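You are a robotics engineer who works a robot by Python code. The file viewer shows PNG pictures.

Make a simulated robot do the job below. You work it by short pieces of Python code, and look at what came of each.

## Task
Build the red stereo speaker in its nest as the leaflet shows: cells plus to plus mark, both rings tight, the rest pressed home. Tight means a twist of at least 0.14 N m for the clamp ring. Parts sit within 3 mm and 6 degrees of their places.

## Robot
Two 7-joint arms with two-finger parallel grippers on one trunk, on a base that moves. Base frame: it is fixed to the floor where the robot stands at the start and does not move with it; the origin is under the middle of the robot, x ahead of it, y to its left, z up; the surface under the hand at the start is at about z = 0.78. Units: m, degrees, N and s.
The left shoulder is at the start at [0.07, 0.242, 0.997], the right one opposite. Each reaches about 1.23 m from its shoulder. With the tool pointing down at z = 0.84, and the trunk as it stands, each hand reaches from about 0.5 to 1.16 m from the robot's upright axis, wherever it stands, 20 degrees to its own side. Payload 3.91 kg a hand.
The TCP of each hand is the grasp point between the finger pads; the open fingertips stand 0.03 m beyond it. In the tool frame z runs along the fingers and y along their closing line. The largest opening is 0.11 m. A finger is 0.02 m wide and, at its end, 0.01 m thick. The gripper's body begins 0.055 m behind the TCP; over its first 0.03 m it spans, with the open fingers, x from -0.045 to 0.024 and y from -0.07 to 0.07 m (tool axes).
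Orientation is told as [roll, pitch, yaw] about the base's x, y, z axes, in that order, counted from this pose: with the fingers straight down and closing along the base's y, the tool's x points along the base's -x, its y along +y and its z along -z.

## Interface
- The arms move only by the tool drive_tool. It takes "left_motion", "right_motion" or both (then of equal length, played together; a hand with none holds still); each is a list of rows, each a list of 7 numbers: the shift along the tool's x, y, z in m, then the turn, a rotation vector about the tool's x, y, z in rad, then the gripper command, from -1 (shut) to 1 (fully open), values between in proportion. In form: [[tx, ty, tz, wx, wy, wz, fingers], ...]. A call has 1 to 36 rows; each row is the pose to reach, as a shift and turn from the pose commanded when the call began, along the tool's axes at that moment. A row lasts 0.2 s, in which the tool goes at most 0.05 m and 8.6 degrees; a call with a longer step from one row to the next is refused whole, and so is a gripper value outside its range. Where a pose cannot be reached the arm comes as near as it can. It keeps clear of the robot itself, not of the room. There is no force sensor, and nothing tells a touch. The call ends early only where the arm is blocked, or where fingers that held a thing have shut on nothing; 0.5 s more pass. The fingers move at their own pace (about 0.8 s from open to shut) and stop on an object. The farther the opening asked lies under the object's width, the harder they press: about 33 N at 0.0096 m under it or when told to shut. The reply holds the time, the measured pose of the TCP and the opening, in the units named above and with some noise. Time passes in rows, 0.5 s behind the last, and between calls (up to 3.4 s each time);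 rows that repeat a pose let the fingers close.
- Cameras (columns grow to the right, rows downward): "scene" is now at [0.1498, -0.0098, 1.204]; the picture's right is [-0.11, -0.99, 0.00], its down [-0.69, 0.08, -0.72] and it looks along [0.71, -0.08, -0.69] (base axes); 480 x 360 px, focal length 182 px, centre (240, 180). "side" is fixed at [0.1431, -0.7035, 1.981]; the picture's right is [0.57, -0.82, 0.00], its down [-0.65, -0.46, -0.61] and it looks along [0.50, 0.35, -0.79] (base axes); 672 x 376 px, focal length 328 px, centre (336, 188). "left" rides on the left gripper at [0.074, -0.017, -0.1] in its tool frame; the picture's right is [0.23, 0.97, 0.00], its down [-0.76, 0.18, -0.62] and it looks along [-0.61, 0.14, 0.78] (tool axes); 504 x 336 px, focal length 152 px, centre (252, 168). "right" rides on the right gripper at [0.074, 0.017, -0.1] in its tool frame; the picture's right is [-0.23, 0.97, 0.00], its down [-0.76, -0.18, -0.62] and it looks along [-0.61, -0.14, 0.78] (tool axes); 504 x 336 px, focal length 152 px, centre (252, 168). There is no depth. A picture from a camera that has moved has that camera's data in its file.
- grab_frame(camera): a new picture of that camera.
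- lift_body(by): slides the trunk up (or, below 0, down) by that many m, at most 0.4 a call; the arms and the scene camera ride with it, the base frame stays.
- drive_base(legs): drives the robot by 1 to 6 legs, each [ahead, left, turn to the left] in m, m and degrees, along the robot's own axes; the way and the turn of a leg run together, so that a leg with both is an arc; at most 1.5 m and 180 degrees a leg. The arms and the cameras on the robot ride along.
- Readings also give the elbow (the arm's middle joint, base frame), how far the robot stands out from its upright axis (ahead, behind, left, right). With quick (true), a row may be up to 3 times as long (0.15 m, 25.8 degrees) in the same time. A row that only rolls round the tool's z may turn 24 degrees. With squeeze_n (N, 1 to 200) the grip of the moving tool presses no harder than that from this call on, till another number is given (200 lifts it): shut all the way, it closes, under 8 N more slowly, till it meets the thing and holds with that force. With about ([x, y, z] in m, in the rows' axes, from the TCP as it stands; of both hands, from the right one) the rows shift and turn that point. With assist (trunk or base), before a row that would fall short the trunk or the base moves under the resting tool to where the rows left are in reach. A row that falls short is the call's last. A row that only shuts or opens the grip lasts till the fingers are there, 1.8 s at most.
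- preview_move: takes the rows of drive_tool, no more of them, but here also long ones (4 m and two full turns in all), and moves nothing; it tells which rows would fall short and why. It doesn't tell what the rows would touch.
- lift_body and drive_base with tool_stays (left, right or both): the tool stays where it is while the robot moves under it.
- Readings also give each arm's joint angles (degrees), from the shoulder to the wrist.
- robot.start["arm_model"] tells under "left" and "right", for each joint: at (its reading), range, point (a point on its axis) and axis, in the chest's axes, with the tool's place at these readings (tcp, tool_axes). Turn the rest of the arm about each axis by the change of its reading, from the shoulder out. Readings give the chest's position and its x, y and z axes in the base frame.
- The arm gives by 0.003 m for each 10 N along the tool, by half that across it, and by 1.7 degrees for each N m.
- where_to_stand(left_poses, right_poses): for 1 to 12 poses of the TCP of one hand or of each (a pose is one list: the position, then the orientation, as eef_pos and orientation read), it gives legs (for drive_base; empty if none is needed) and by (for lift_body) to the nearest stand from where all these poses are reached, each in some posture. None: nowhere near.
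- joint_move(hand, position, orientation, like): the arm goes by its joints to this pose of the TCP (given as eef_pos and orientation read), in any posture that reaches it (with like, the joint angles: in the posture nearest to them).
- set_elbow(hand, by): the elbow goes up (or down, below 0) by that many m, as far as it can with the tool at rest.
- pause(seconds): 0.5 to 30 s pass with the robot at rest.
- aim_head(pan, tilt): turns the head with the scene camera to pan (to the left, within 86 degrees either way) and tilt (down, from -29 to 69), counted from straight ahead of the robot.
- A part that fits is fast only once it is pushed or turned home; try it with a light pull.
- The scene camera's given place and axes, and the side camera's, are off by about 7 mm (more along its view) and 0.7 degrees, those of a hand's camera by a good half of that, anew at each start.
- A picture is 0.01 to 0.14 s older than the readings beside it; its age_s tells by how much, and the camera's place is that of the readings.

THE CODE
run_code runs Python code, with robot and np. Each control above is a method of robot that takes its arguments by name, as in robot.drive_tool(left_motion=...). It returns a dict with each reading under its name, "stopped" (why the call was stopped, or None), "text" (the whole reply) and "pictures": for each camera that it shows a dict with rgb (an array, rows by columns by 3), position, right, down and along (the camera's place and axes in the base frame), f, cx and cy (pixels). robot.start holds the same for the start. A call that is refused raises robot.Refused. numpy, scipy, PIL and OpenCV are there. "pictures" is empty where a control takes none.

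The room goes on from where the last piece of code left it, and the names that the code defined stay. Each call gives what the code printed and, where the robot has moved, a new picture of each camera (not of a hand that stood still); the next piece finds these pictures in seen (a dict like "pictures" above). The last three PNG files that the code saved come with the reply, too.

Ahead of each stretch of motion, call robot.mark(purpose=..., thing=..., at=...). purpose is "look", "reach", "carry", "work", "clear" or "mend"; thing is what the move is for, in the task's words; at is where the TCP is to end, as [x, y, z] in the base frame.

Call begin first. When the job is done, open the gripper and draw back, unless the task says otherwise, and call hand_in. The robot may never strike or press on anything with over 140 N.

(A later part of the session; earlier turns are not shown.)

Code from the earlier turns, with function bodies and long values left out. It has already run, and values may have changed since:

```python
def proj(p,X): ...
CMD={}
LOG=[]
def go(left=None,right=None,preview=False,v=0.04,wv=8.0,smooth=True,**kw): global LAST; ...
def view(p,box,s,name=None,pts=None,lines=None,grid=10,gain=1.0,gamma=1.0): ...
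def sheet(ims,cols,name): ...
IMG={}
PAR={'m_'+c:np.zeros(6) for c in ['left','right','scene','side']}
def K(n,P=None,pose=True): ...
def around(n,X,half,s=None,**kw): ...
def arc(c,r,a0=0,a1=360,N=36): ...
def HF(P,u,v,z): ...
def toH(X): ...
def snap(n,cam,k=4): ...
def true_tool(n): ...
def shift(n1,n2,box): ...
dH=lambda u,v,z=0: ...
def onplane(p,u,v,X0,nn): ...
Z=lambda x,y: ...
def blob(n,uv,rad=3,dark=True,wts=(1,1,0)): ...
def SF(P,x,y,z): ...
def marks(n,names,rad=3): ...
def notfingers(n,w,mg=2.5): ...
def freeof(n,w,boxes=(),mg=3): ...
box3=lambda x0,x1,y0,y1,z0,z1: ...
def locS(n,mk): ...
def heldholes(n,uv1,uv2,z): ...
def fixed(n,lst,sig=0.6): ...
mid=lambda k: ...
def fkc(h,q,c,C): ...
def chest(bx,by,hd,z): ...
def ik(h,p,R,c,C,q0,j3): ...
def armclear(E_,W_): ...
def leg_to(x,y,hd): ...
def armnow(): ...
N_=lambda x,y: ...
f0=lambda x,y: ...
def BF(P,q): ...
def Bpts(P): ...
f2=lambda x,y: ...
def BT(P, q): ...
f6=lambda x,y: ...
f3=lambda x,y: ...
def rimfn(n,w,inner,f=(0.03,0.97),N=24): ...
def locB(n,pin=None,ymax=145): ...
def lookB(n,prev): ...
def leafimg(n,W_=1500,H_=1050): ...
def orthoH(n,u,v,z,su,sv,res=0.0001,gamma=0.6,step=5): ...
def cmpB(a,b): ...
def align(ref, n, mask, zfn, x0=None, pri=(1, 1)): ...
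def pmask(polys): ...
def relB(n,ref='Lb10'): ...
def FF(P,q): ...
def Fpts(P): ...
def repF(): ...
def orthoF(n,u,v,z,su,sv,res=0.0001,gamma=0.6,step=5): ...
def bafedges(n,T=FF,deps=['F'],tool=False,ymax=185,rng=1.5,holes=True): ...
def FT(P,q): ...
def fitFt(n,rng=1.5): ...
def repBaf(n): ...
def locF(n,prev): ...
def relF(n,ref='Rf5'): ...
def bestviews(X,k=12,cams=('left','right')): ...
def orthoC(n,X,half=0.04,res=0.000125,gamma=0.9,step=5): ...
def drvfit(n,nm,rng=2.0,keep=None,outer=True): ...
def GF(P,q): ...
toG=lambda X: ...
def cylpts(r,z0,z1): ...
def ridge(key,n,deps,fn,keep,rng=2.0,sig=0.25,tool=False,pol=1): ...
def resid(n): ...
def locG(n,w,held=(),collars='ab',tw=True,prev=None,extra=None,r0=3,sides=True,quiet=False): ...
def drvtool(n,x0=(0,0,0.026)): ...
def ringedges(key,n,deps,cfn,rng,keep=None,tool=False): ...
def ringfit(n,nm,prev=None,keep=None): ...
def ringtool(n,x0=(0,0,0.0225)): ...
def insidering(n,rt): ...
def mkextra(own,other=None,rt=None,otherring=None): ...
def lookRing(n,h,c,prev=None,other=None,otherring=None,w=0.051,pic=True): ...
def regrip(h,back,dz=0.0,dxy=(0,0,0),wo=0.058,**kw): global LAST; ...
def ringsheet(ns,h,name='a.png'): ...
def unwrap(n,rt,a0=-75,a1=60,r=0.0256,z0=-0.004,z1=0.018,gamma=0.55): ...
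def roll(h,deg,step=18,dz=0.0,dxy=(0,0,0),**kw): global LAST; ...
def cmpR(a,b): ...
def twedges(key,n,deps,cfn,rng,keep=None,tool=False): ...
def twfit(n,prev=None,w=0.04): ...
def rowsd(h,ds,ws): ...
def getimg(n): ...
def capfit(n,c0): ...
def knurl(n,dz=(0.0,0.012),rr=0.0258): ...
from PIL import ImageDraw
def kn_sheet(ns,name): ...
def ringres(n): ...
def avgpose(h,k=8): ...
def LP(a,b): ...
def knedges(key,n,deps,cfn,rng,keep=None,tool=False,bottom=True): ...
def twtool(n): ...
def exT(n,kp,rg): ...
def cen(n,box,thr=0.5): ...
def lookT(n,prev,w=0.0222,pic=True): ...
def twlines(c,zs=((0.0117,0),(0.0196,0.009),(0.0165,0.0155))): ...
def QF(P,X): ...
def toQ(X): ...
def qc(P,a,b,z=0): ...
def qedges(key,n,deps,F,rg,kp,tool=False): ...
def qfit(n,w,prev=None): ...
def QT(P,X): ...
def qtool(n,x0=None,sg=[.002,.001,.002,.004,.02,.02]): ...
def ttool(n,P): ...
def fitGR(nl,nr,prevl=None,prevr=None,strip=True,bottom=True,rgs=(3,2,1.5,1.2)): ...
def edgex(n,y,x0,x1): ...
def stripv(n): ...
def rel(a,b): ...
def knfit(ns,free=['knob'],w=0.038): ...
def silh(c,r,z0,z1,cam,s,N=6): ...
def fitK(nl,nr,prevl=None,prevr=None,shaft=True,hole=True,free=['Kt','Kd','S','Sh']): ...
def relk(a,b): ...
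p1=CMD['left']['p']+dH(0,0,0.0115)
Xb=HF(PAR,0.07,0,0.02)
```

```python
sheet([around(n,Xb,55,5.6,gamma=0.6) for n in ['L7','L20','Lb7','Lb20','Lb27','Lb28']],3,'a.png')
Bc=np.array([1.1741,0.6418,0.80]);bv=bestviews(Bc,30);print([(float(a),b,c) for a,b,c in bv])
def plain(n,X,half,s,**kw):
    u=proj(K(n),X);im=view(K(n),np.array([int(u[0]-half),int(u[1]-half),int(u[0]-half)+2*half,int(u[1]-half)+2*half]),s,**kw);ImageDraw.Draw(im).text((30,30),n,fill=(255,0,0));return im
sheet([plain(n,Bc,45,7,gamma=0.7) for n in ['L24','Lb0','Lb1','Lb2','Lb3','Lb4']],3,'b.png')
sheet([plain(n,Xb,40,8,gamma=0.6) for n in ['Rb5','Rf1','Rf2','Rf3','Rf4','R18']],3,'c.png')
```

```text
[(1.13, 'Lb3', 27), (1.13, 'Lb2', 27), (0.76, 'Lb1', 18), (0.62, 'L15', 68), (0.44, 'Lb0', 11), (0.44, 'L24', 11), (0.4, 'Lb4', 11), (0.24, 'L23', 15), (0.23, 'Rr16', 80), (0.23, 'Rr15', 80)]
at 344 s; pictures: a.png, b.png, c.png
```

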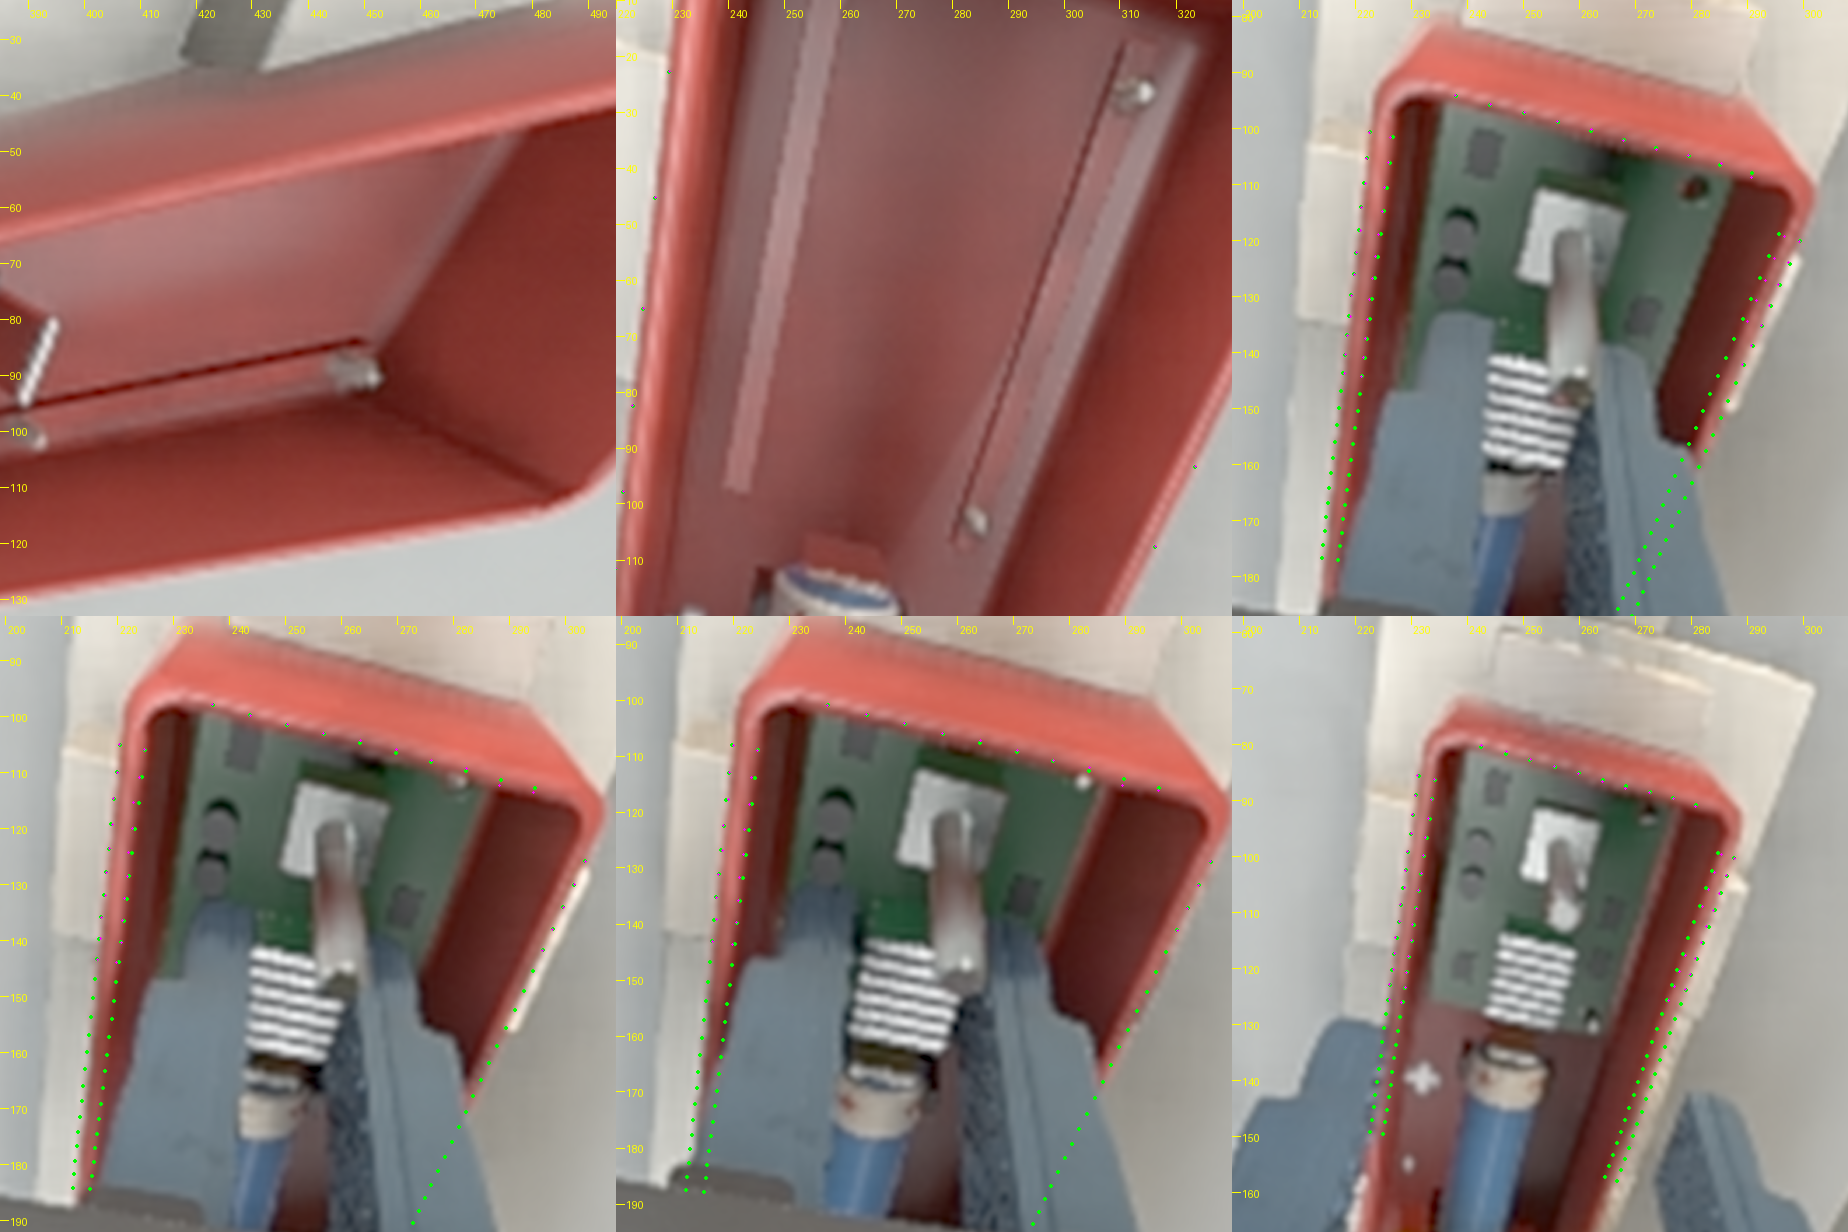

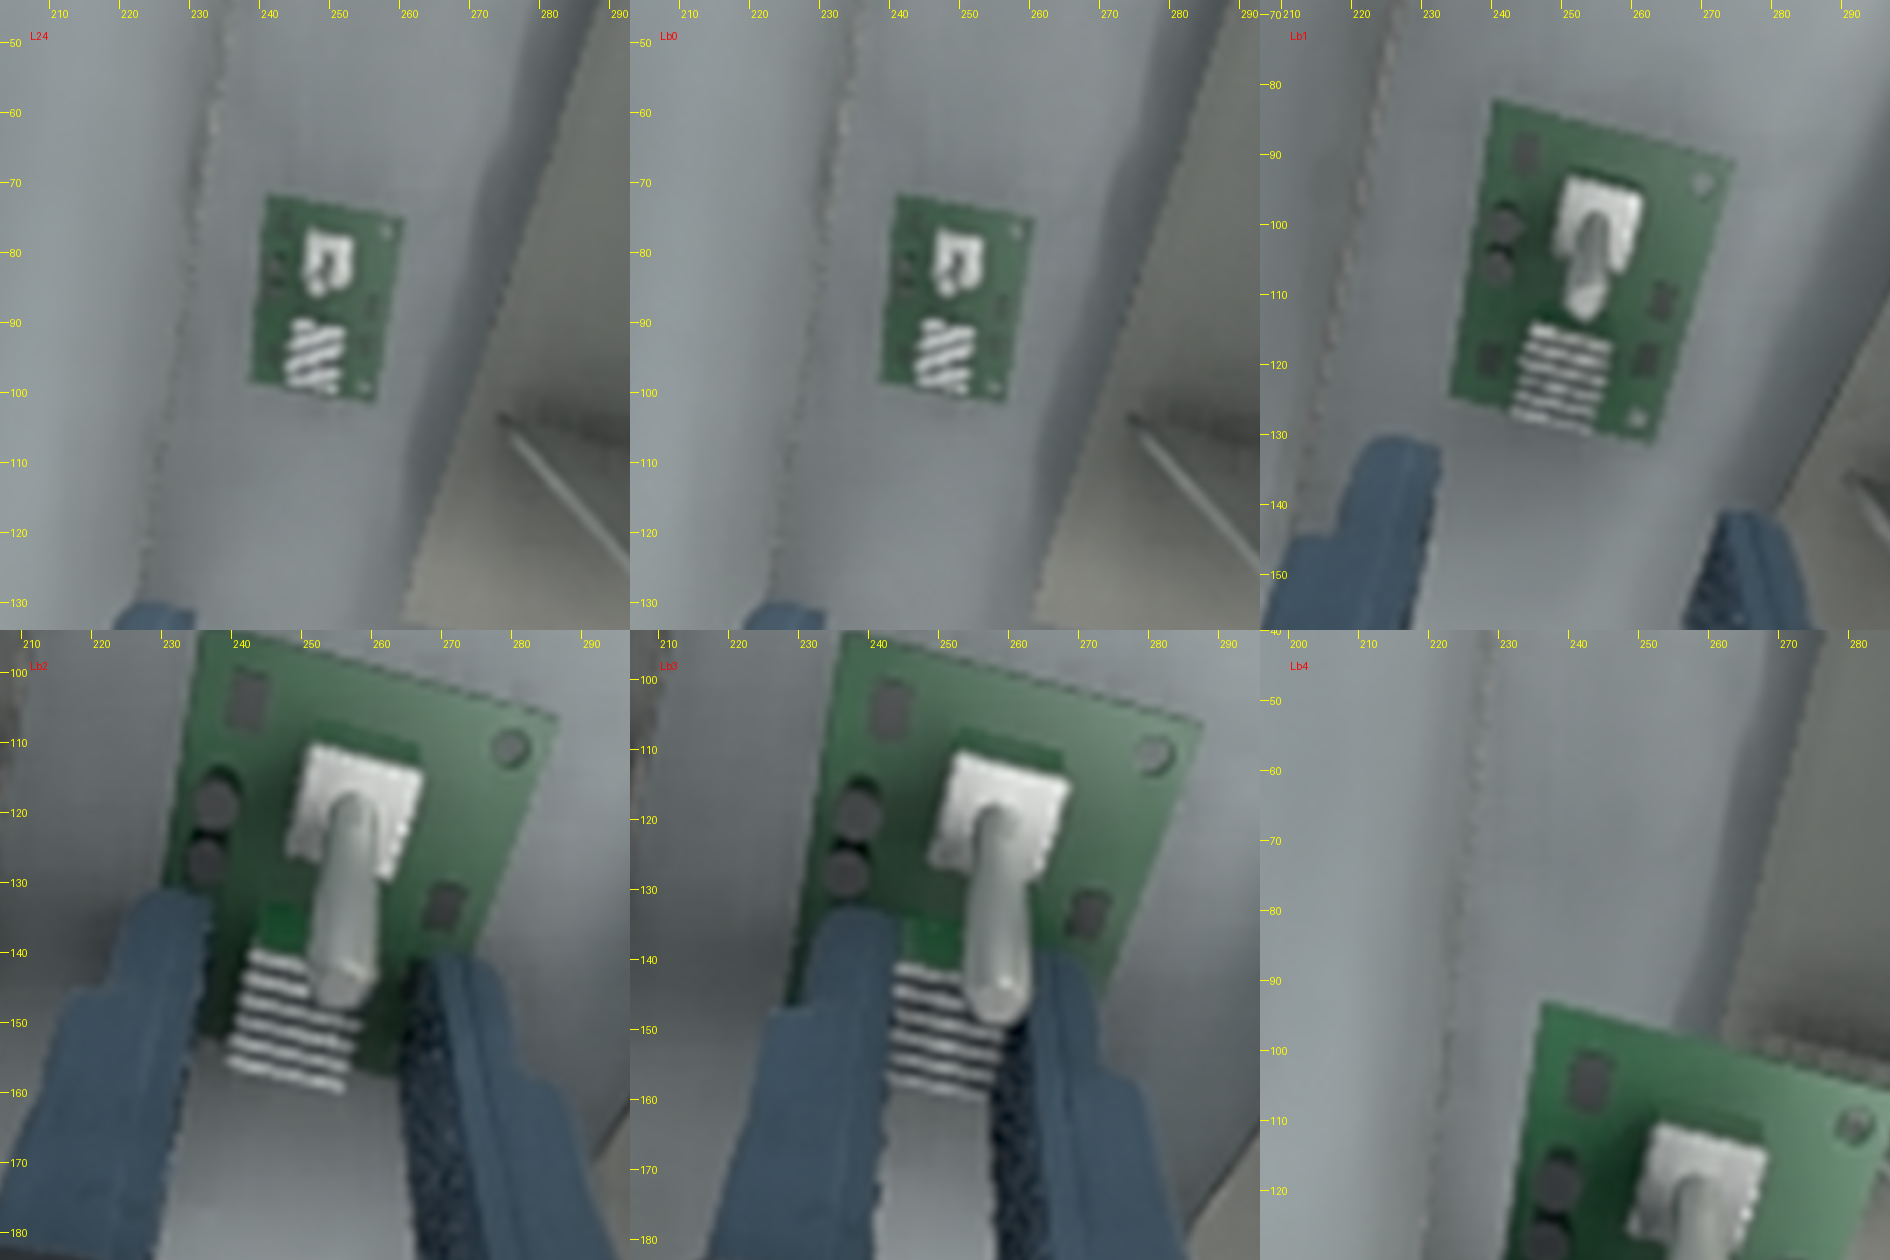

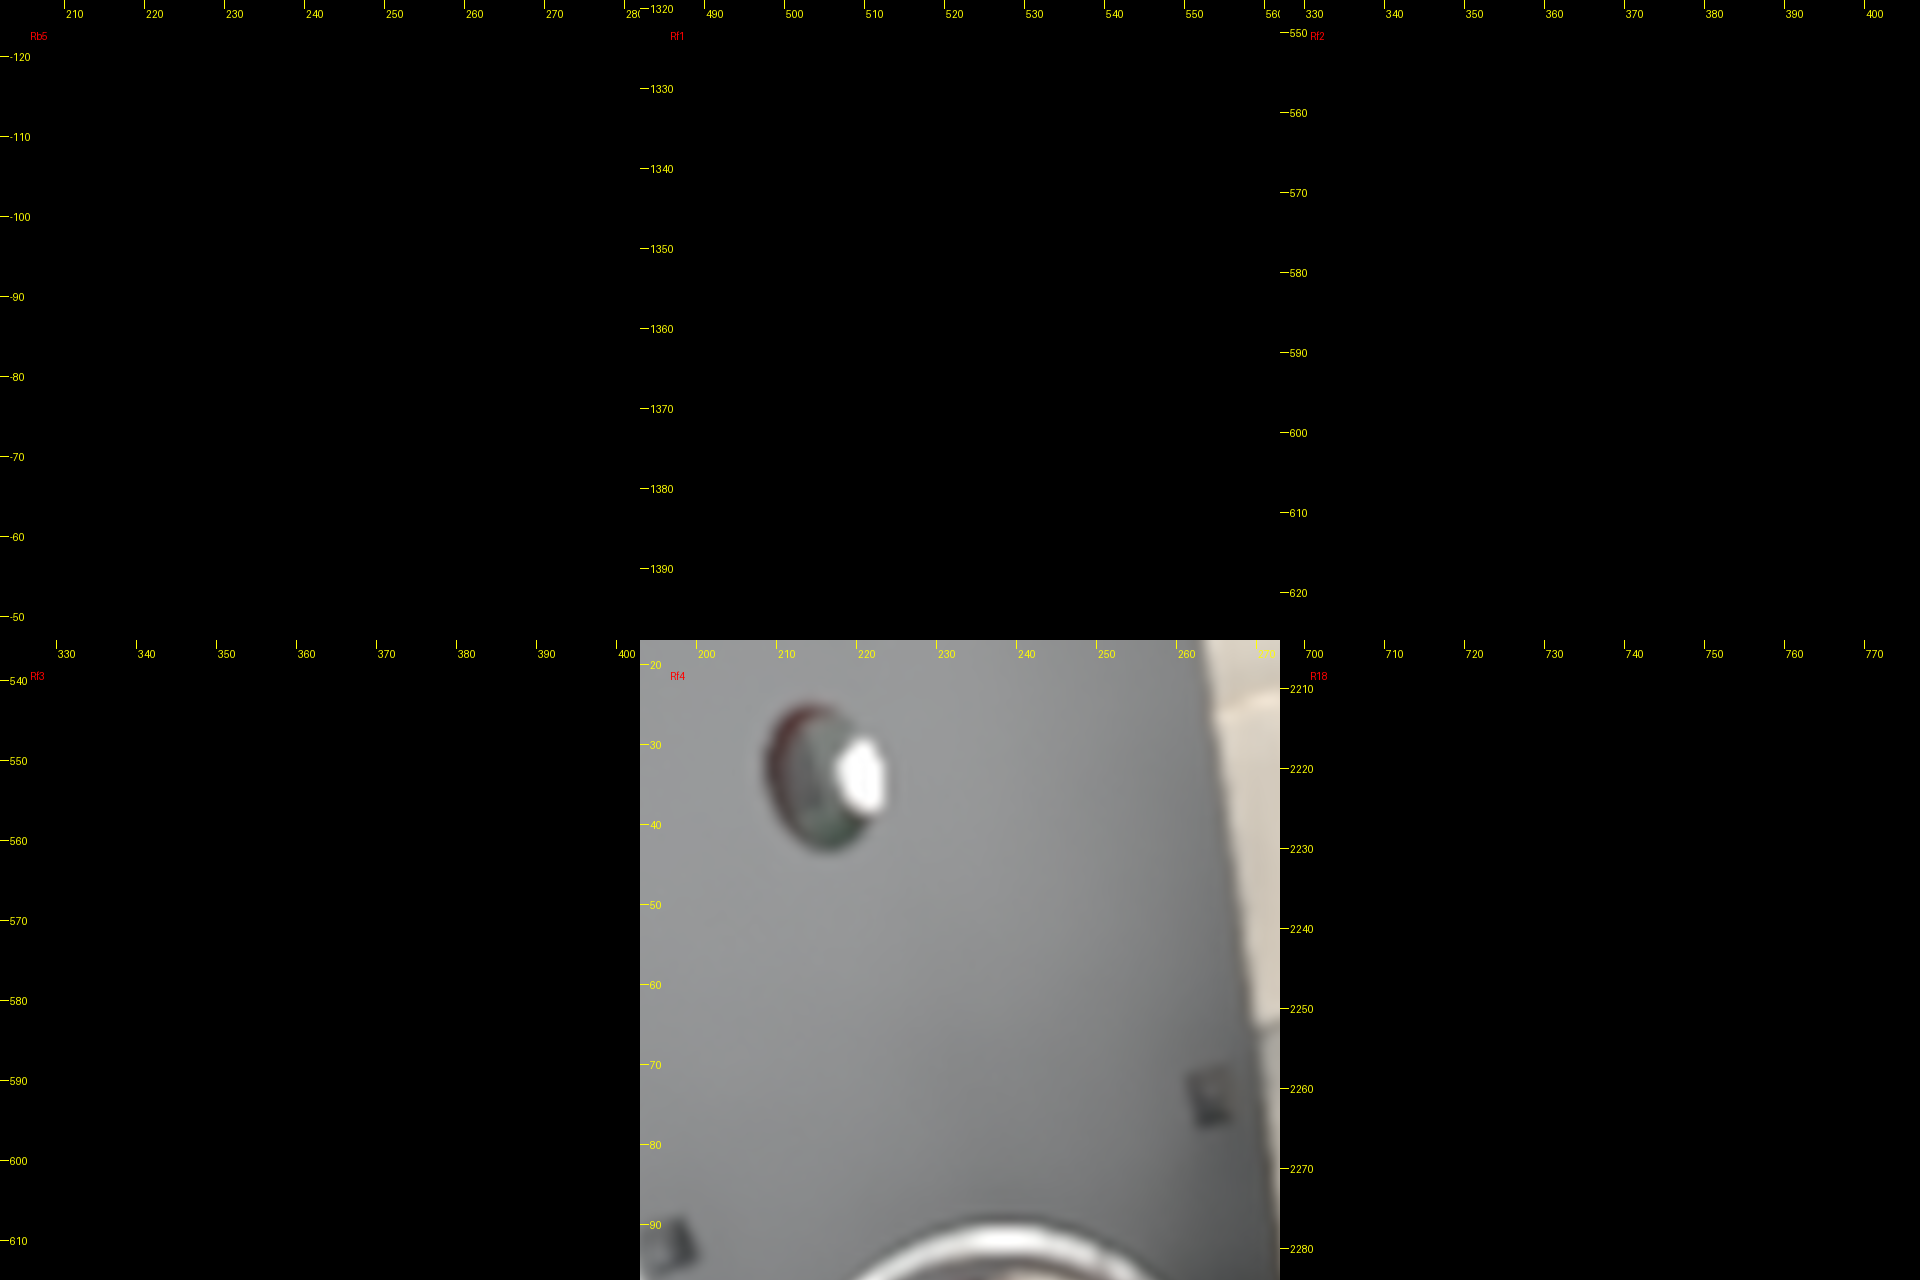

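```python
for X,r_ in LOG:
    if 60<r_['time_s']<215:
        for h in X:
            c=toH(X[h][-1][:3])*1000
            if abs(c[0])<120 and abs(c[1])<40:
                e=toH(np.array(r_[h+'_eef_pos']))*1000
                print(r_['time_s'],h,len(X[h]),'cmd',np.round(c,1),'zpath',round(toH(X[h][:,:3].max(0))[2]*1000,1),round(toH(X[h][:,:3].min(0))[2]*1000,1),'read z',round(e[2],1),'over',round(e[2]-c[2],1),'w',r_[h+'_width'],'yaw',round(X[h][-1][3],1),np.round(X[h][-1][4:6],1))
for n in IMG:
    if n[:2]=='Lb' or (n[0]=='R' and n[1].isdigit()) or n[:2]=='Rf':
        c=toH(true_tool(n)[0])*1000
        if abs(c[0])<120 and abs(c[1])<40: print(n,np.round(c,1),end=' | ')
```

```text
63.8 left 31 cmd [ 2.7  0.3 78.2] zpath 179.5 27.5 read z 78.5 over 0.3 w 0.017 yaw 86.1 [0. 0.]
65.3 left 6 cmd [ 1.7 -1.  51.7] zpath 77.4 51.7 read z 51.2 over -0.5 w 0.017 yaw 86.1 [0. 0.]
67.4 left 9 cmd [ 3.  -1.8 31.7] zpath 51.7 31.7 read z 32.4 over 0.7 w 0.017 yaw 86.1 [0. 0.]
69.4 left 8 cmd [ 3.  -1.8 36.2] zpath 36.2 27.7 read z 35.1 over -1.1 w 0.017 yaw 86.1 [0. 0.]
70.1 left 3 cmd [ 3.  -1.8 32.9] zpath 35.5 32.9 read z 31.7 over -1.2 w 0.017 yaw 86.1 [0. 0.]
85.0 right 22 cmd [-32.8   0.   80.5] zpath 117.8 23.5 read z 77.5 over -3.0 w 0.0166 yaw -3.9 [0. 0.]
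86.4 right 6 cmd [-32.4   3.2  63. ] zpath 80.1 63.0 read z 60.5 over -2.5 w 0.0166 yaw -4.2 [0. 0.]
88.2 right 8 cmd [-31.9   3.3  47.5] zpath 62.5 47.5 read z 50.7 over 3.2 w 0.0166 yaw -4.2 [0. 0.]
89.4 right 5 cmd [-31.9   3.3  42.5] zpath 47.1 42.5 read z 50.6 over 8.1 w 0.0166 yaw -4.2 [0. 0.]
90.6 right 5 cmd [-31.9   3.3  55.3] zpath 55.3 43.6 read z 52.3 over -3.0 w 0.0166 yaw -4.2 [0. 0.]
92.5 right 7 cmd [-31.9   3.3  55.5] zpath 55.5 52.3 read z 55.2 over -0.3 w 0.0222 yaw -4.2 [0. 0.]
95.1 right 9 cmd [-31.6   3.1  50. ] zpath 66.5 50.0 read z 53.7 over 3.7 w 0.0168 yaw -4.2 [0. 0.]
96.4 right 6 cmd [-31.6   3.1  43.5] zpath 49.6 43.5 read z 53.6 over 10.1 w 0.0168 yaw -4.2 [0. 0.]
97.8 right 5 cmd [-31.6   3.1  58. ] zpath 58.0 44.8 read z 55.9 over -2.1 w 0.0168 yaw -4.2 [0. 0.]
100.4 right 12 cmd [-31.8   3.5  55.3] zpath 74.0 55.3 read z 54.1 over -1.2 w 0.0168 yaw -4.2 [0. 0.]
103.2 right 13 cmd [-31.8   3.5  56.9] zpath 56.9 41.3 read z 54.6 over -2.3 w 0.0168 yaw -4.2 [0. 0.]
104.6 right 6 cmd [-31.8   3.5  54.1] zpath 55.5 54.1 read z 50.8 over -3.3 w 0.0276 yaw -4.2 [0. 0.]
142.7 left 23 cmd [57.1 -0.  84.5] zpath 326.9 84.5 read z 84.6 over 0.1 w 0.0154 yaw 86.1 [0. 0.]
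144.9 left 6 cmd [56.5 -2.5 49.5] zpath 82.9 49.5 read z 49.3 over -0.2 w 0.0154 yaw 86.1 [ 0.  -0.8]
146.3 left 6 cmd [56.3 -2.1 38.5] zpath 48.8 38.5 read z 38.9 over 0.4 w 0.0154 yaw 86.1 [ 0.  -0.8]
147.6 left 6 cmd [56.3 -2.1 31.5] zpath 38.1 31.5 read z 37.9 over 6.4 w 0.0154 yaw 86.1 [ 0.  -0.8]
148.8 left 5 cmd [56.3 -2.1 26.1] zpath 31.0 26.1 read z 37.8 over 11.7 w 0.0153 yaw 86.1 [ 0.  -0.8]
150.3 left 7 cmd [56.3 -2.1 39.5] zpath 39.5 27.3 read z 40.2 over 0.7 w 0.0153 yaw 86.1 [ 0.  -0.8]
152.4 left 9 cmd [56.9 -1.8 40. ] zpath 51.4 40.0 read z 40.6 over 0.6 w 0.0153 yaw 86.1 [ 0.  -0.8]
153.3 left 4 cmd [56.8 -1.  36. ] zpath 39.5 36.0 read z 37.6 over 1.6 w 0.0153 yaw 86.1 [ 0.  -0.8]
155.0 left 8 cmd [56.8 -1.  22. ] zpath 34.9 22.0 read z 36.8 over 14.8 w 0.0152 yaw 86.1 [ 0.  -0.8]
156.4 left 6 cmd [56.8 -1.  36.9] zpath 36.9 24.4 read z 37.2 over 0.3 w 0.0153 yaw 86.1 [ 0.  -0.8]
157.3 left 3 cmd [56.8 -1.  37.9] zpath 37.9 37.1 read z 38.1 over 0.2 w 0.0153 yaw 86.1 [ 0.  -0.8]
159.9 left 12 cmd [56.5 -1.  38. ] zpath 63.1 38.0 read z 38.7 over 0.7 w 0.0153 yaw 86.1 [ 0.  -0.8]
161.5 left 7 cmd [56.5 -1.3 28. ] zpath 37.4 28.0 read z 35.8 over 7.8 w 0.0153 yaw 86.1 [ 0.  -0.8]
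163.0 left 7 cmd [56.5 -1.3 37.5] zpath 37.5 29.3 read z 37.9 over 0.4 w 0.0153 yaw 86.1 [ 0.  -0.8]
163.7 left 3 cmd [56.5 -0.9 38.6] zpath 38.6 37.8 read z 38.5 over -0.1 w 0.0153 yaw 86.1 [ 0.  -0.8]
168.0 left 21 cmd [56.5 -0.9 17. ] zpath 74.4 17.0 read z 33.3 over 16.3 w 0.0149 yaw 86.1 [ 0.  -0.8]
170.0 left 8 cmd [57.3 -0.5 36. ] zpath 36.0 19.5 read z 36.4 over 0.4 w 0.0151 yaw 86.1 [ 0.  -0.8]
173.9 left 18 cmd [56.7 -1.1 31.5] zpath 62.7 24.0 read z 35.0 over 3.5 w 0.015 yaw 86.1 [ 0.  -0.8]
175.3 left 4 cmd [56.7 -1.1 35.8] zpath 35.8 31.5 read z 33.6 over -2.2 w 0.021 yaw 86.1 [ 0.  -0.8]
178.0 left 4 cmd [56.7 -0.8 38.1] zpath 38.1 36.4 read z 37.2 over -0.9 w 0.0159 yaw 86.1 [ 0.  -0.8]
180.1 left 9 cmd [56.7 -0.4 24.5] zpath 37.2 24.5 read z 33.7 over 9.2 w 0.0205 yaw 86.1 [ 0.  -0.8]
183.2 left 12 cmd [ 56.7  -0.4 104.5] zpath 104.5 26.2 read z 103.7 over -0.8 w 0.0511 yaw 86.1 [0. 0.]
197.0 right 29 cmd [  1.6  -0.  105.5] zpath 115.4 24.4 read z 105.4 over -0.1 w 0.0594 yaw -273.9 [0. 0.]
199.4 right 7 cmd [ 3.1 -0.2 79. ] zpath 104.3 79.0 read z 77.3 over -1.7 w 0.0594 yaw -274.1 [0.4 0. ]
200.8 right 6 cmd [ 2.3 -0.5 71. ] zpath 78.6 71.0 read z 71.3 over 0.3 w 0.0594 yaw -274.1 [0.4 0. ]
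202.1 right 6 cmd [ 2.3 -0.5 62. ] zpath 70.2 62.0 read z 70.9 over 8.9 w 0.0594 yaw -274.1 [0.4 0. ]
203.9 right 8 cmd [ 2.3 -0.5 74.5] zpath 74.5 63.6 read z 73.1 over -1.4 w 0.0594 yaw -274.1 [0.4 0. ]
206.7 right 7 cmd [ 1.9 -0.2 71.5] zpath 73.9 71.5 read z 72.0 over 0.5 w 0.0726 yaw -274.1 [0.4 0. ]
214.3 left 28 cmd [-74.2  -0.  114.5] zpath 214.5 44.7 read z 113.9 over -0.6 w 0.0383 yaw 116.1 [0. 0.]
R6 [-33.5  -1.   77.4] | R7 [-33.6   2.   61.9] | R8 [-32.8   2.4  51.5] | R9 [-32.7   2.3  51.5] | R10 [-32.9   2.2  53.4] | R11 [-33.5   2.6  54.8] | R12 [-33.2   3.2  54.6] | R13 [-32.9   2.8  54.8] | R14 [-32.9   2.9  54.6] | R15 [-32.8   2.3  56.6] | R16 [-32.7   2.8  54.9] | R17 [-32.8   2.9  53.9] | Lb6 [57.1  2.  84. ] | Lb7 [56.7 -0.9 49.9] | Lb8 [56.  -0.6 39.4] | Lb9 [56.6 -0.4 38.1] | Lb10 [56.7 -0.3 38.1] | Lb11 [55.8 -1.3 40.5] | Lb12 [56.8 -1.2 41.3] | Lb13 [56.7 -0.1 38.2] | Lb14 [56.8 -0.  37.1] | Lb15 [56.5 -0.1 37.3] | Lb16 [56.5 -0.6 38.2] | Lb17 [56.1 -0.1 39.1] | Lb18 [56.7 -0.5 37.1] | Lb19 [56.7 -1.2 37.3] | Lb20 [56.4 -0.6 38.8] | Lb21 [57.2 -0.3 34.7] | Lb22 [56.8 -0.2 36.3] | Lb23 [56.9  0.1 34.9] | Lb24 [56.7 -0.8 35.4] | Lb25 [56.8 -1.  36.3] | Lb26 [56.7 -1.4 38.4] | Lb27 [56.9 -0.2 34.9] | Lb28 [ 56.3  -0.2 103.7] | Rf4 [  0.4  -0.1 106.5] | Rf5 [ 2.9 -0.1 79.2] | Rf6 [ 2.  -0.3 73.3] | Rf7 [ 1.8  0.  71.8] | Rf8 [ 2.5 -0.3 73.7] | Rf9 [ 0.9  1.3 72.7] |
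at 344 s; pictures: none, as the robot has not moved
```

```python
print(PAR['drvL'],PAR['drvR'],PAR['Dt'])
Xd=PAR['drvL'][:3];print([(float(a),b,c) for a,b,c in bestviews(Xd,8)])
ims=[]
for n in ['L17','L2','Ld1']:
    ims.append(plain(n,Xd-[0,0,0.012],45 if n!='L2' else 22,7 if n!='L2' else 14,gamma=0.7,lines=[arc(np.r_[Xd[:2],z],r_,0,359.9,60)[:,0] for z,r_ in [(Xd[2],0.0198),(0.7814,0.015)]]))
sheet(ims,3,'a.png')
c=toG(K('Rp18')['position'])-PAR['S'][:3];print(c,np.degrees(np.arctan2(c[2],np.hypot(*c[:2]))))
```

```text
[0.863  0.5961 0.8086 0.0144] [ 0.7474 -0.8581  0.8086  0.0143] [0.0002 0.0001 0.0259]
[(1.85, 'L17', 48), (1.85, 'L16', 48), (1.34, 'Lr1', 9), (1.33, 'L15', 39), (1.02, 'Ld2', 30), (1.01, 'Ld3', 30), (0.81, 'Ld1', 23), (0.75, 'Lb1', 58)]
[ 0.1386 -0.1755  0.1383] 31.739406765970493
at 344 s; pictures: a.png
```

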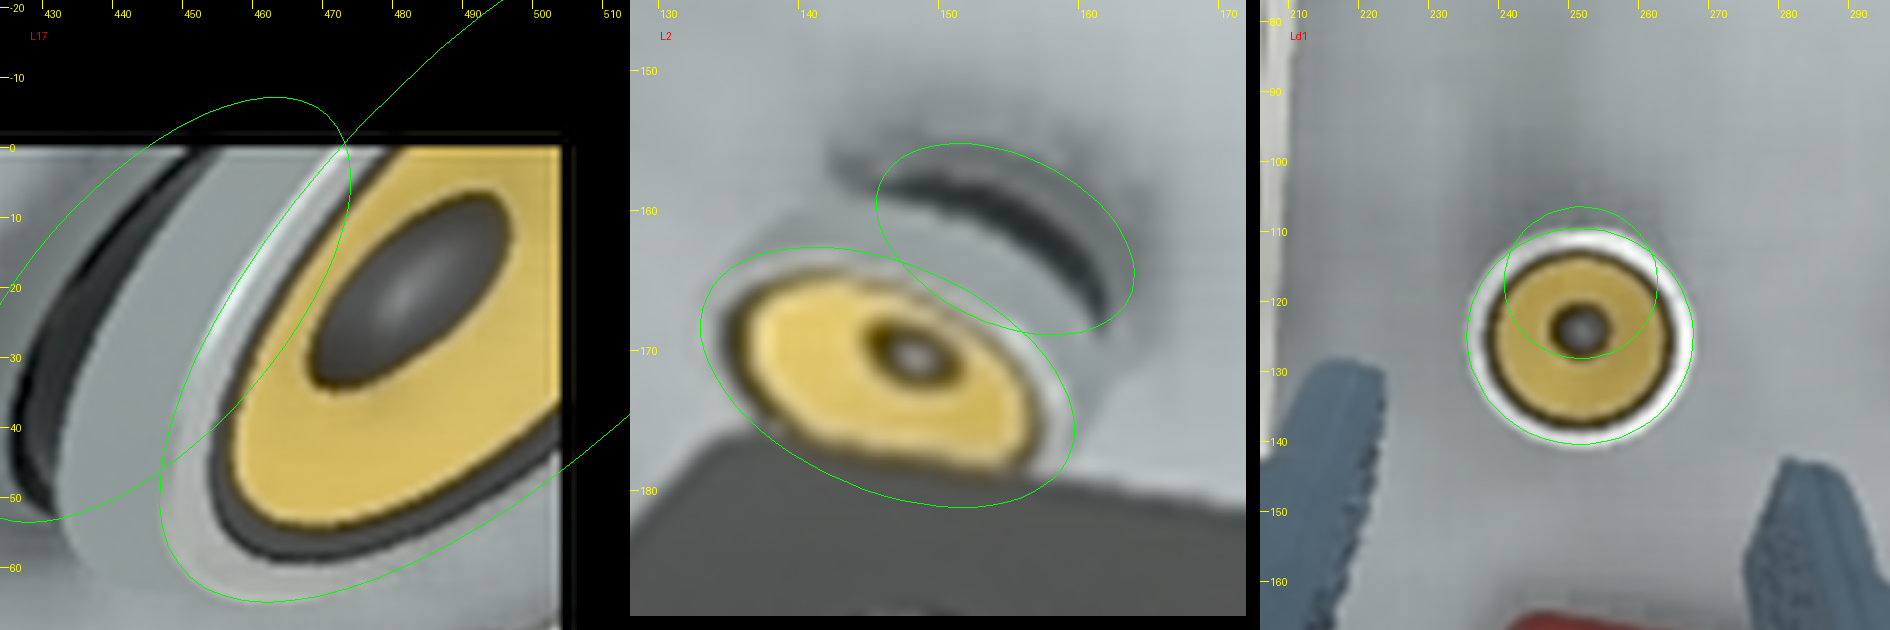

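```python
p1=CMD['left']['p']+dH(0.0009,0.0003,0.0075)
robot.mark(purpose='mend',thing='knob',at=[float(x) for x in p1])
r=go(left=[dict(d=dH(0,0,0.0065),t=2.5),dict(p=p1,t=1.5)],smooth=0.8)
snap('Lk9','left',8);snap('Rp19','right',8)
print('knob in fingers',shift('Lk6','Lk9',(242,128,260,162)))
fitK('Lk9','Rp19',None,'Rp18',shaft=False,hole=False,free=[])
def shaftview(ns,name='b.png'):
    ims=[]
    for n in ns:
        u=proj(K(n),GF(PAR,(0.0859,0,0.002)));im=view(K(n),np.r_[u-[12,11],u+[12,11]],20,gamma=0.6,grid=0);d=ImageDraw.Draw(im);d.text((5,5),n,fill=(255,0,0))
        for z in (0,0.003,0.006):
            q=(proj(K(n),GF(PAR,(*PAR['S'][:2],z)))-u+[12,11])*20;d.ellipse([*(q-2),*(q+2)],fill=(0,255,0))
        ims.append(im)
    sheet(ims,4,name)
shaftview(['Rp13','Rp14','Rp15','Rp19'][1:])
```

```text
left tcp [ 0.6906 -0.3607  0.8916] err mm [-0.1 -0.2  0.5] read err [ 1.  -0.5  0.8] rot err [-0.04  0.03  0.2 ] yaw 86.1 w 0.0225 
   q [64.9, 2.8, -101.4, 83.7, -114.9, 75.6, -5.5] elbow [0.6309, 0.1239, 1.2253] t 345.6
knob in fingers (-0.08, -0.11, 0.95)
Lk9 e [ 0.8 -0.8 -0.5] [ 0.02  0.   -0.09] Rp19 [-1.2 -1.  -0.4] [-0.06  0.06 -0.13] sd [0.38 0.27 0.26] {'Kt': array([ 0.15,  0.09, 21.4 ]), 'Kd': array([12.17, 13.84]), 'S': array([85.82, -0.31,  9.27,  2.85]), 'Sh': array([85.91, -0.1 ,  4.21])}
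{'J_be': (-0.01, 0.17), 'J_bs': (0.16, 0.15), 'J_ts': (-0.24, 0.5), 'J_tf': (0.49, 1.63), 'J_tv': (0.83, 0.16), 'J_qe': (0.04, 0.25), 'J_kb': (0.43, 0.15), 'J_ks-1': (-0.09, 0.62)} {'J_s1': (0.17, 0.23), 'J_s-1': (-0.3, 0.33), 'J_be': (0.22, 0.19), 'J_kf': (-0.52, 0.44), 'J_kb': (-0.07, 0.21)}
tcp G [86.92  0.85 47.52] true-cmd [0.82 0.95 0.02] tilt [0.06 0.17]
knob bottom G [86.96  0.8  12.28] - shaft top [1.14 1.11 3.01]
at 346 s; pictures: scene, left, side, a.png, b.png
```

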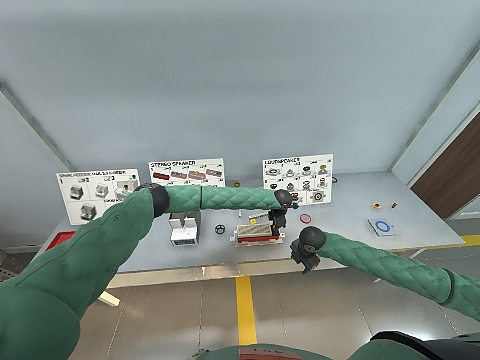

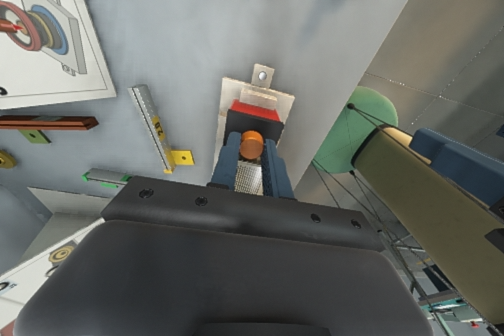

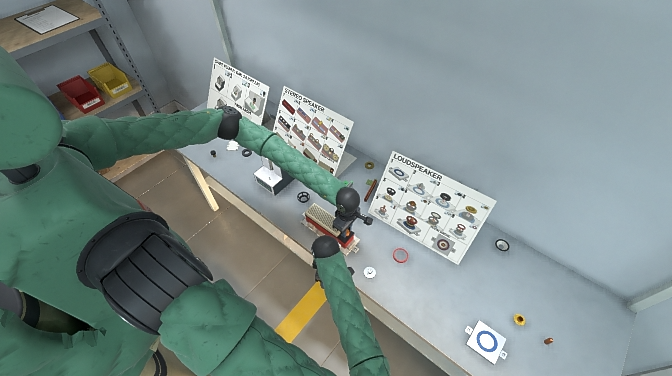

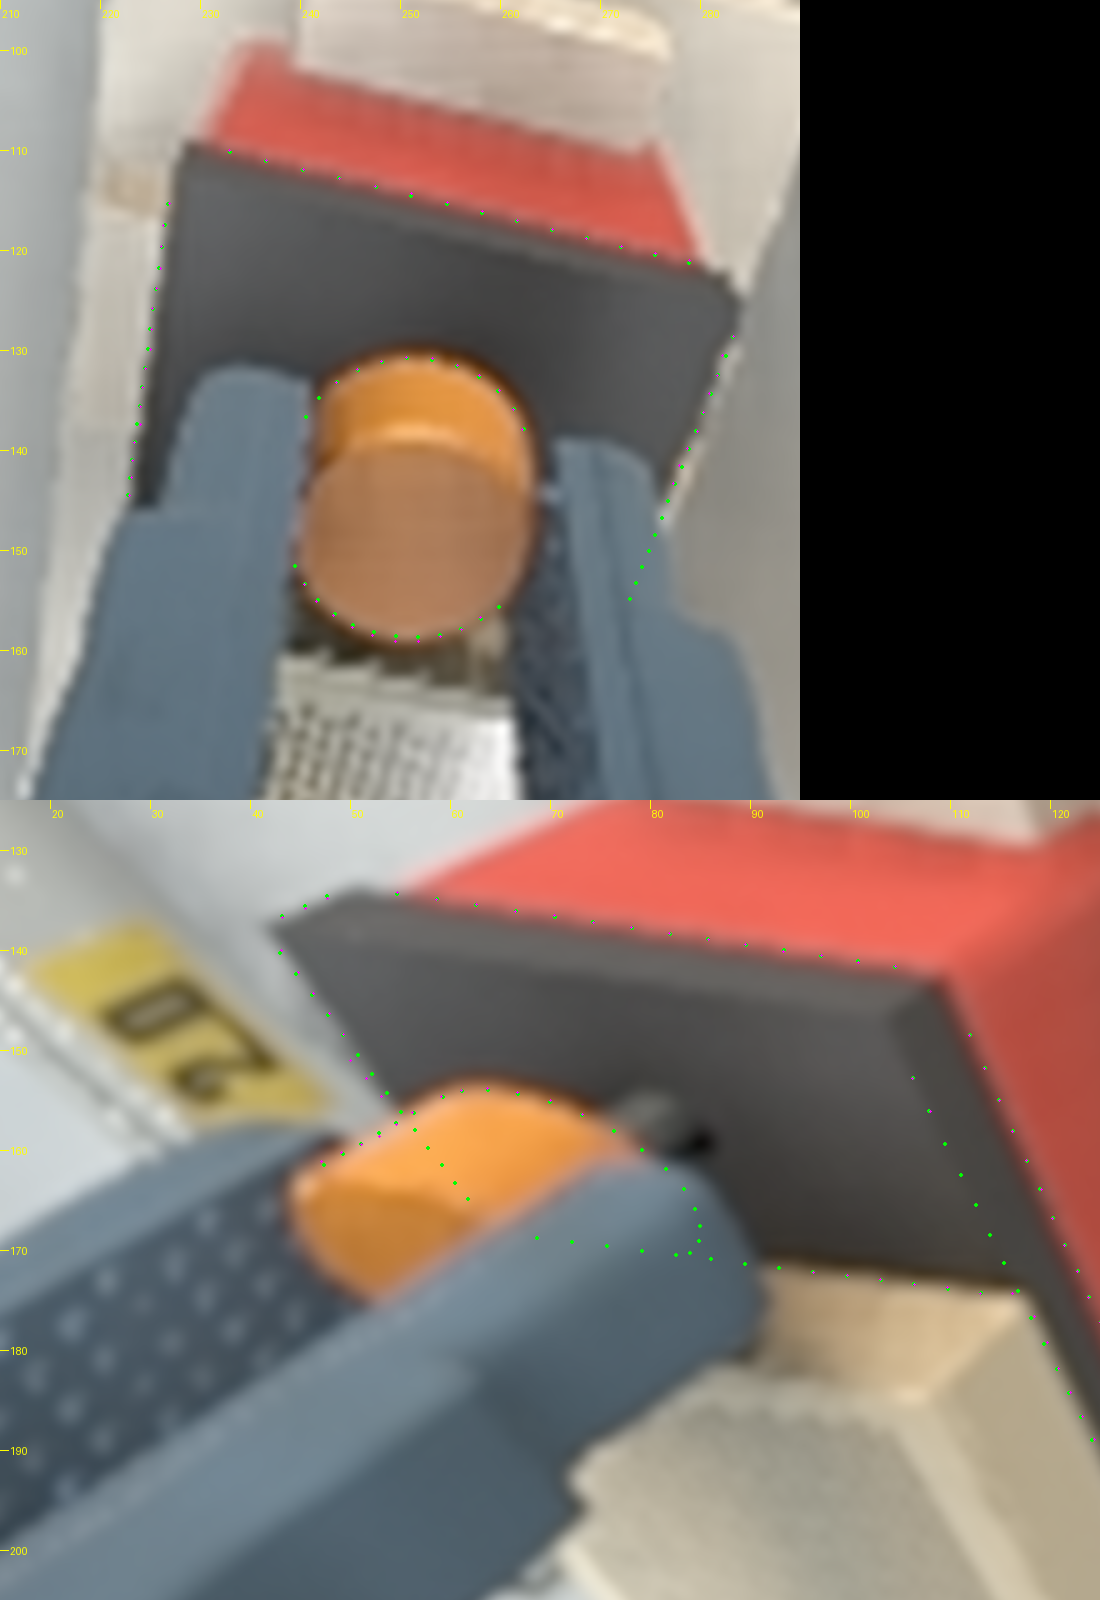

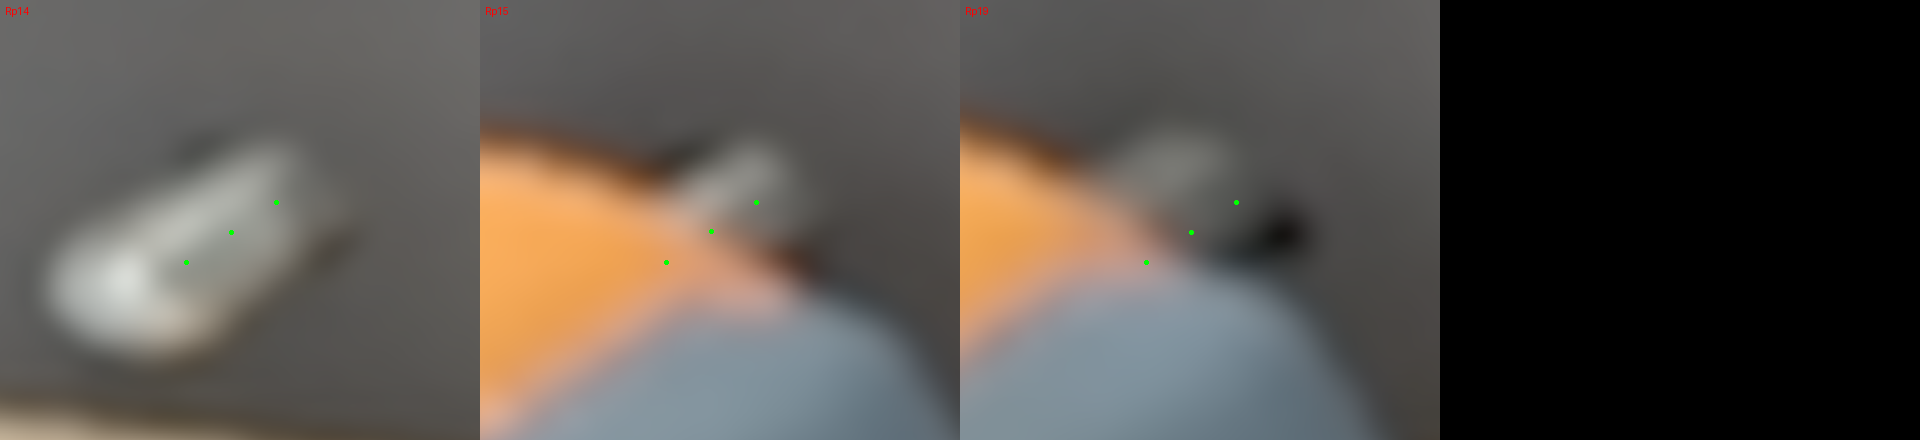

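```python
p1=CMD['left']['p']+dH(-0.0009,-0.0003,-0.0025)
robot.mark(purpose='mend',thing='knob and board',at=[float(x) for x in p1])
r=go(left=[dict(p=p1,t=2)],smooth=0.8)
snap('Lk10','left',8);snap('Rp20','right',8)
print('knob in fingers',shift('Lk6','Lk10',(242,128,260,162)))
fitK('Lk10','Rp20',None,'Rp19',shaft=False,hole=False,free=[])
shaftview(['Rp14','Rp15','Rp19','Rp20'])
```

```text
left tcp [ 0.6914 -0.3586  0.8879] err mm [ 0.9  1.  -0.7] read err [ 0.2 -0.1 -0.2] rot err [ 0.01 -0.02  0.24] yaw 86.1 w 0.0225 
   q [64.7, 2.9, -101.5, 83.6, -115.0, 75.5, -5.5] elbow [0.6327, 0.1239, 1.2247] t 346.4
knob in fingers (0.03, -0.06, 0.98)
Lk10 e [-0.7 -1.9  0. ] [ 0.02  0.03 -0.07] Rp20 [-1.3 -1.  -0.2] [-0.06  0.04 -0.13] sd [0.37 0.27 0.25] {'Kt': array([ 0.15,  0.09, 21.4 ]), 'Kd': array([12.17, 13.84]), 'S': array([85.82, -0.31,  9.27,  2.85]), 'Sh': array([85.91, -0.1 ,  4.21])}
{'J_be': (-0.11, 0.21), 'J_bs': (0.14, 0.15), 'J_ts': (-0.19, 0.54), 'J_tf': (0.24, 0.99), 'J_tv': (0.78, 0.31), 'J_qe': (-0.17, 0.37), 'J_kb': (0.37, 0.35), 'J_ks-1': (-0.44, 0.34)} {'J_s1': (0.17, 0.23), 'J_s-1': (-0.39, 0.31), 'J_be': (0.31, 0.23), 'J_kf': (-0.59, 0.28), 'J_kb': (-0.14, 0.12)}
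tcp G [86.02 -0.11 44.33] true-cmd [ 0.82  0.29 -0.67] tilt [0.08 0.24]
knob bottom G [86.02 -0.15  9.08] - shaft top [ 0.2   0.15 -0.18]
at 346 s; pictures: scene, left, side, a.png, b.png
```

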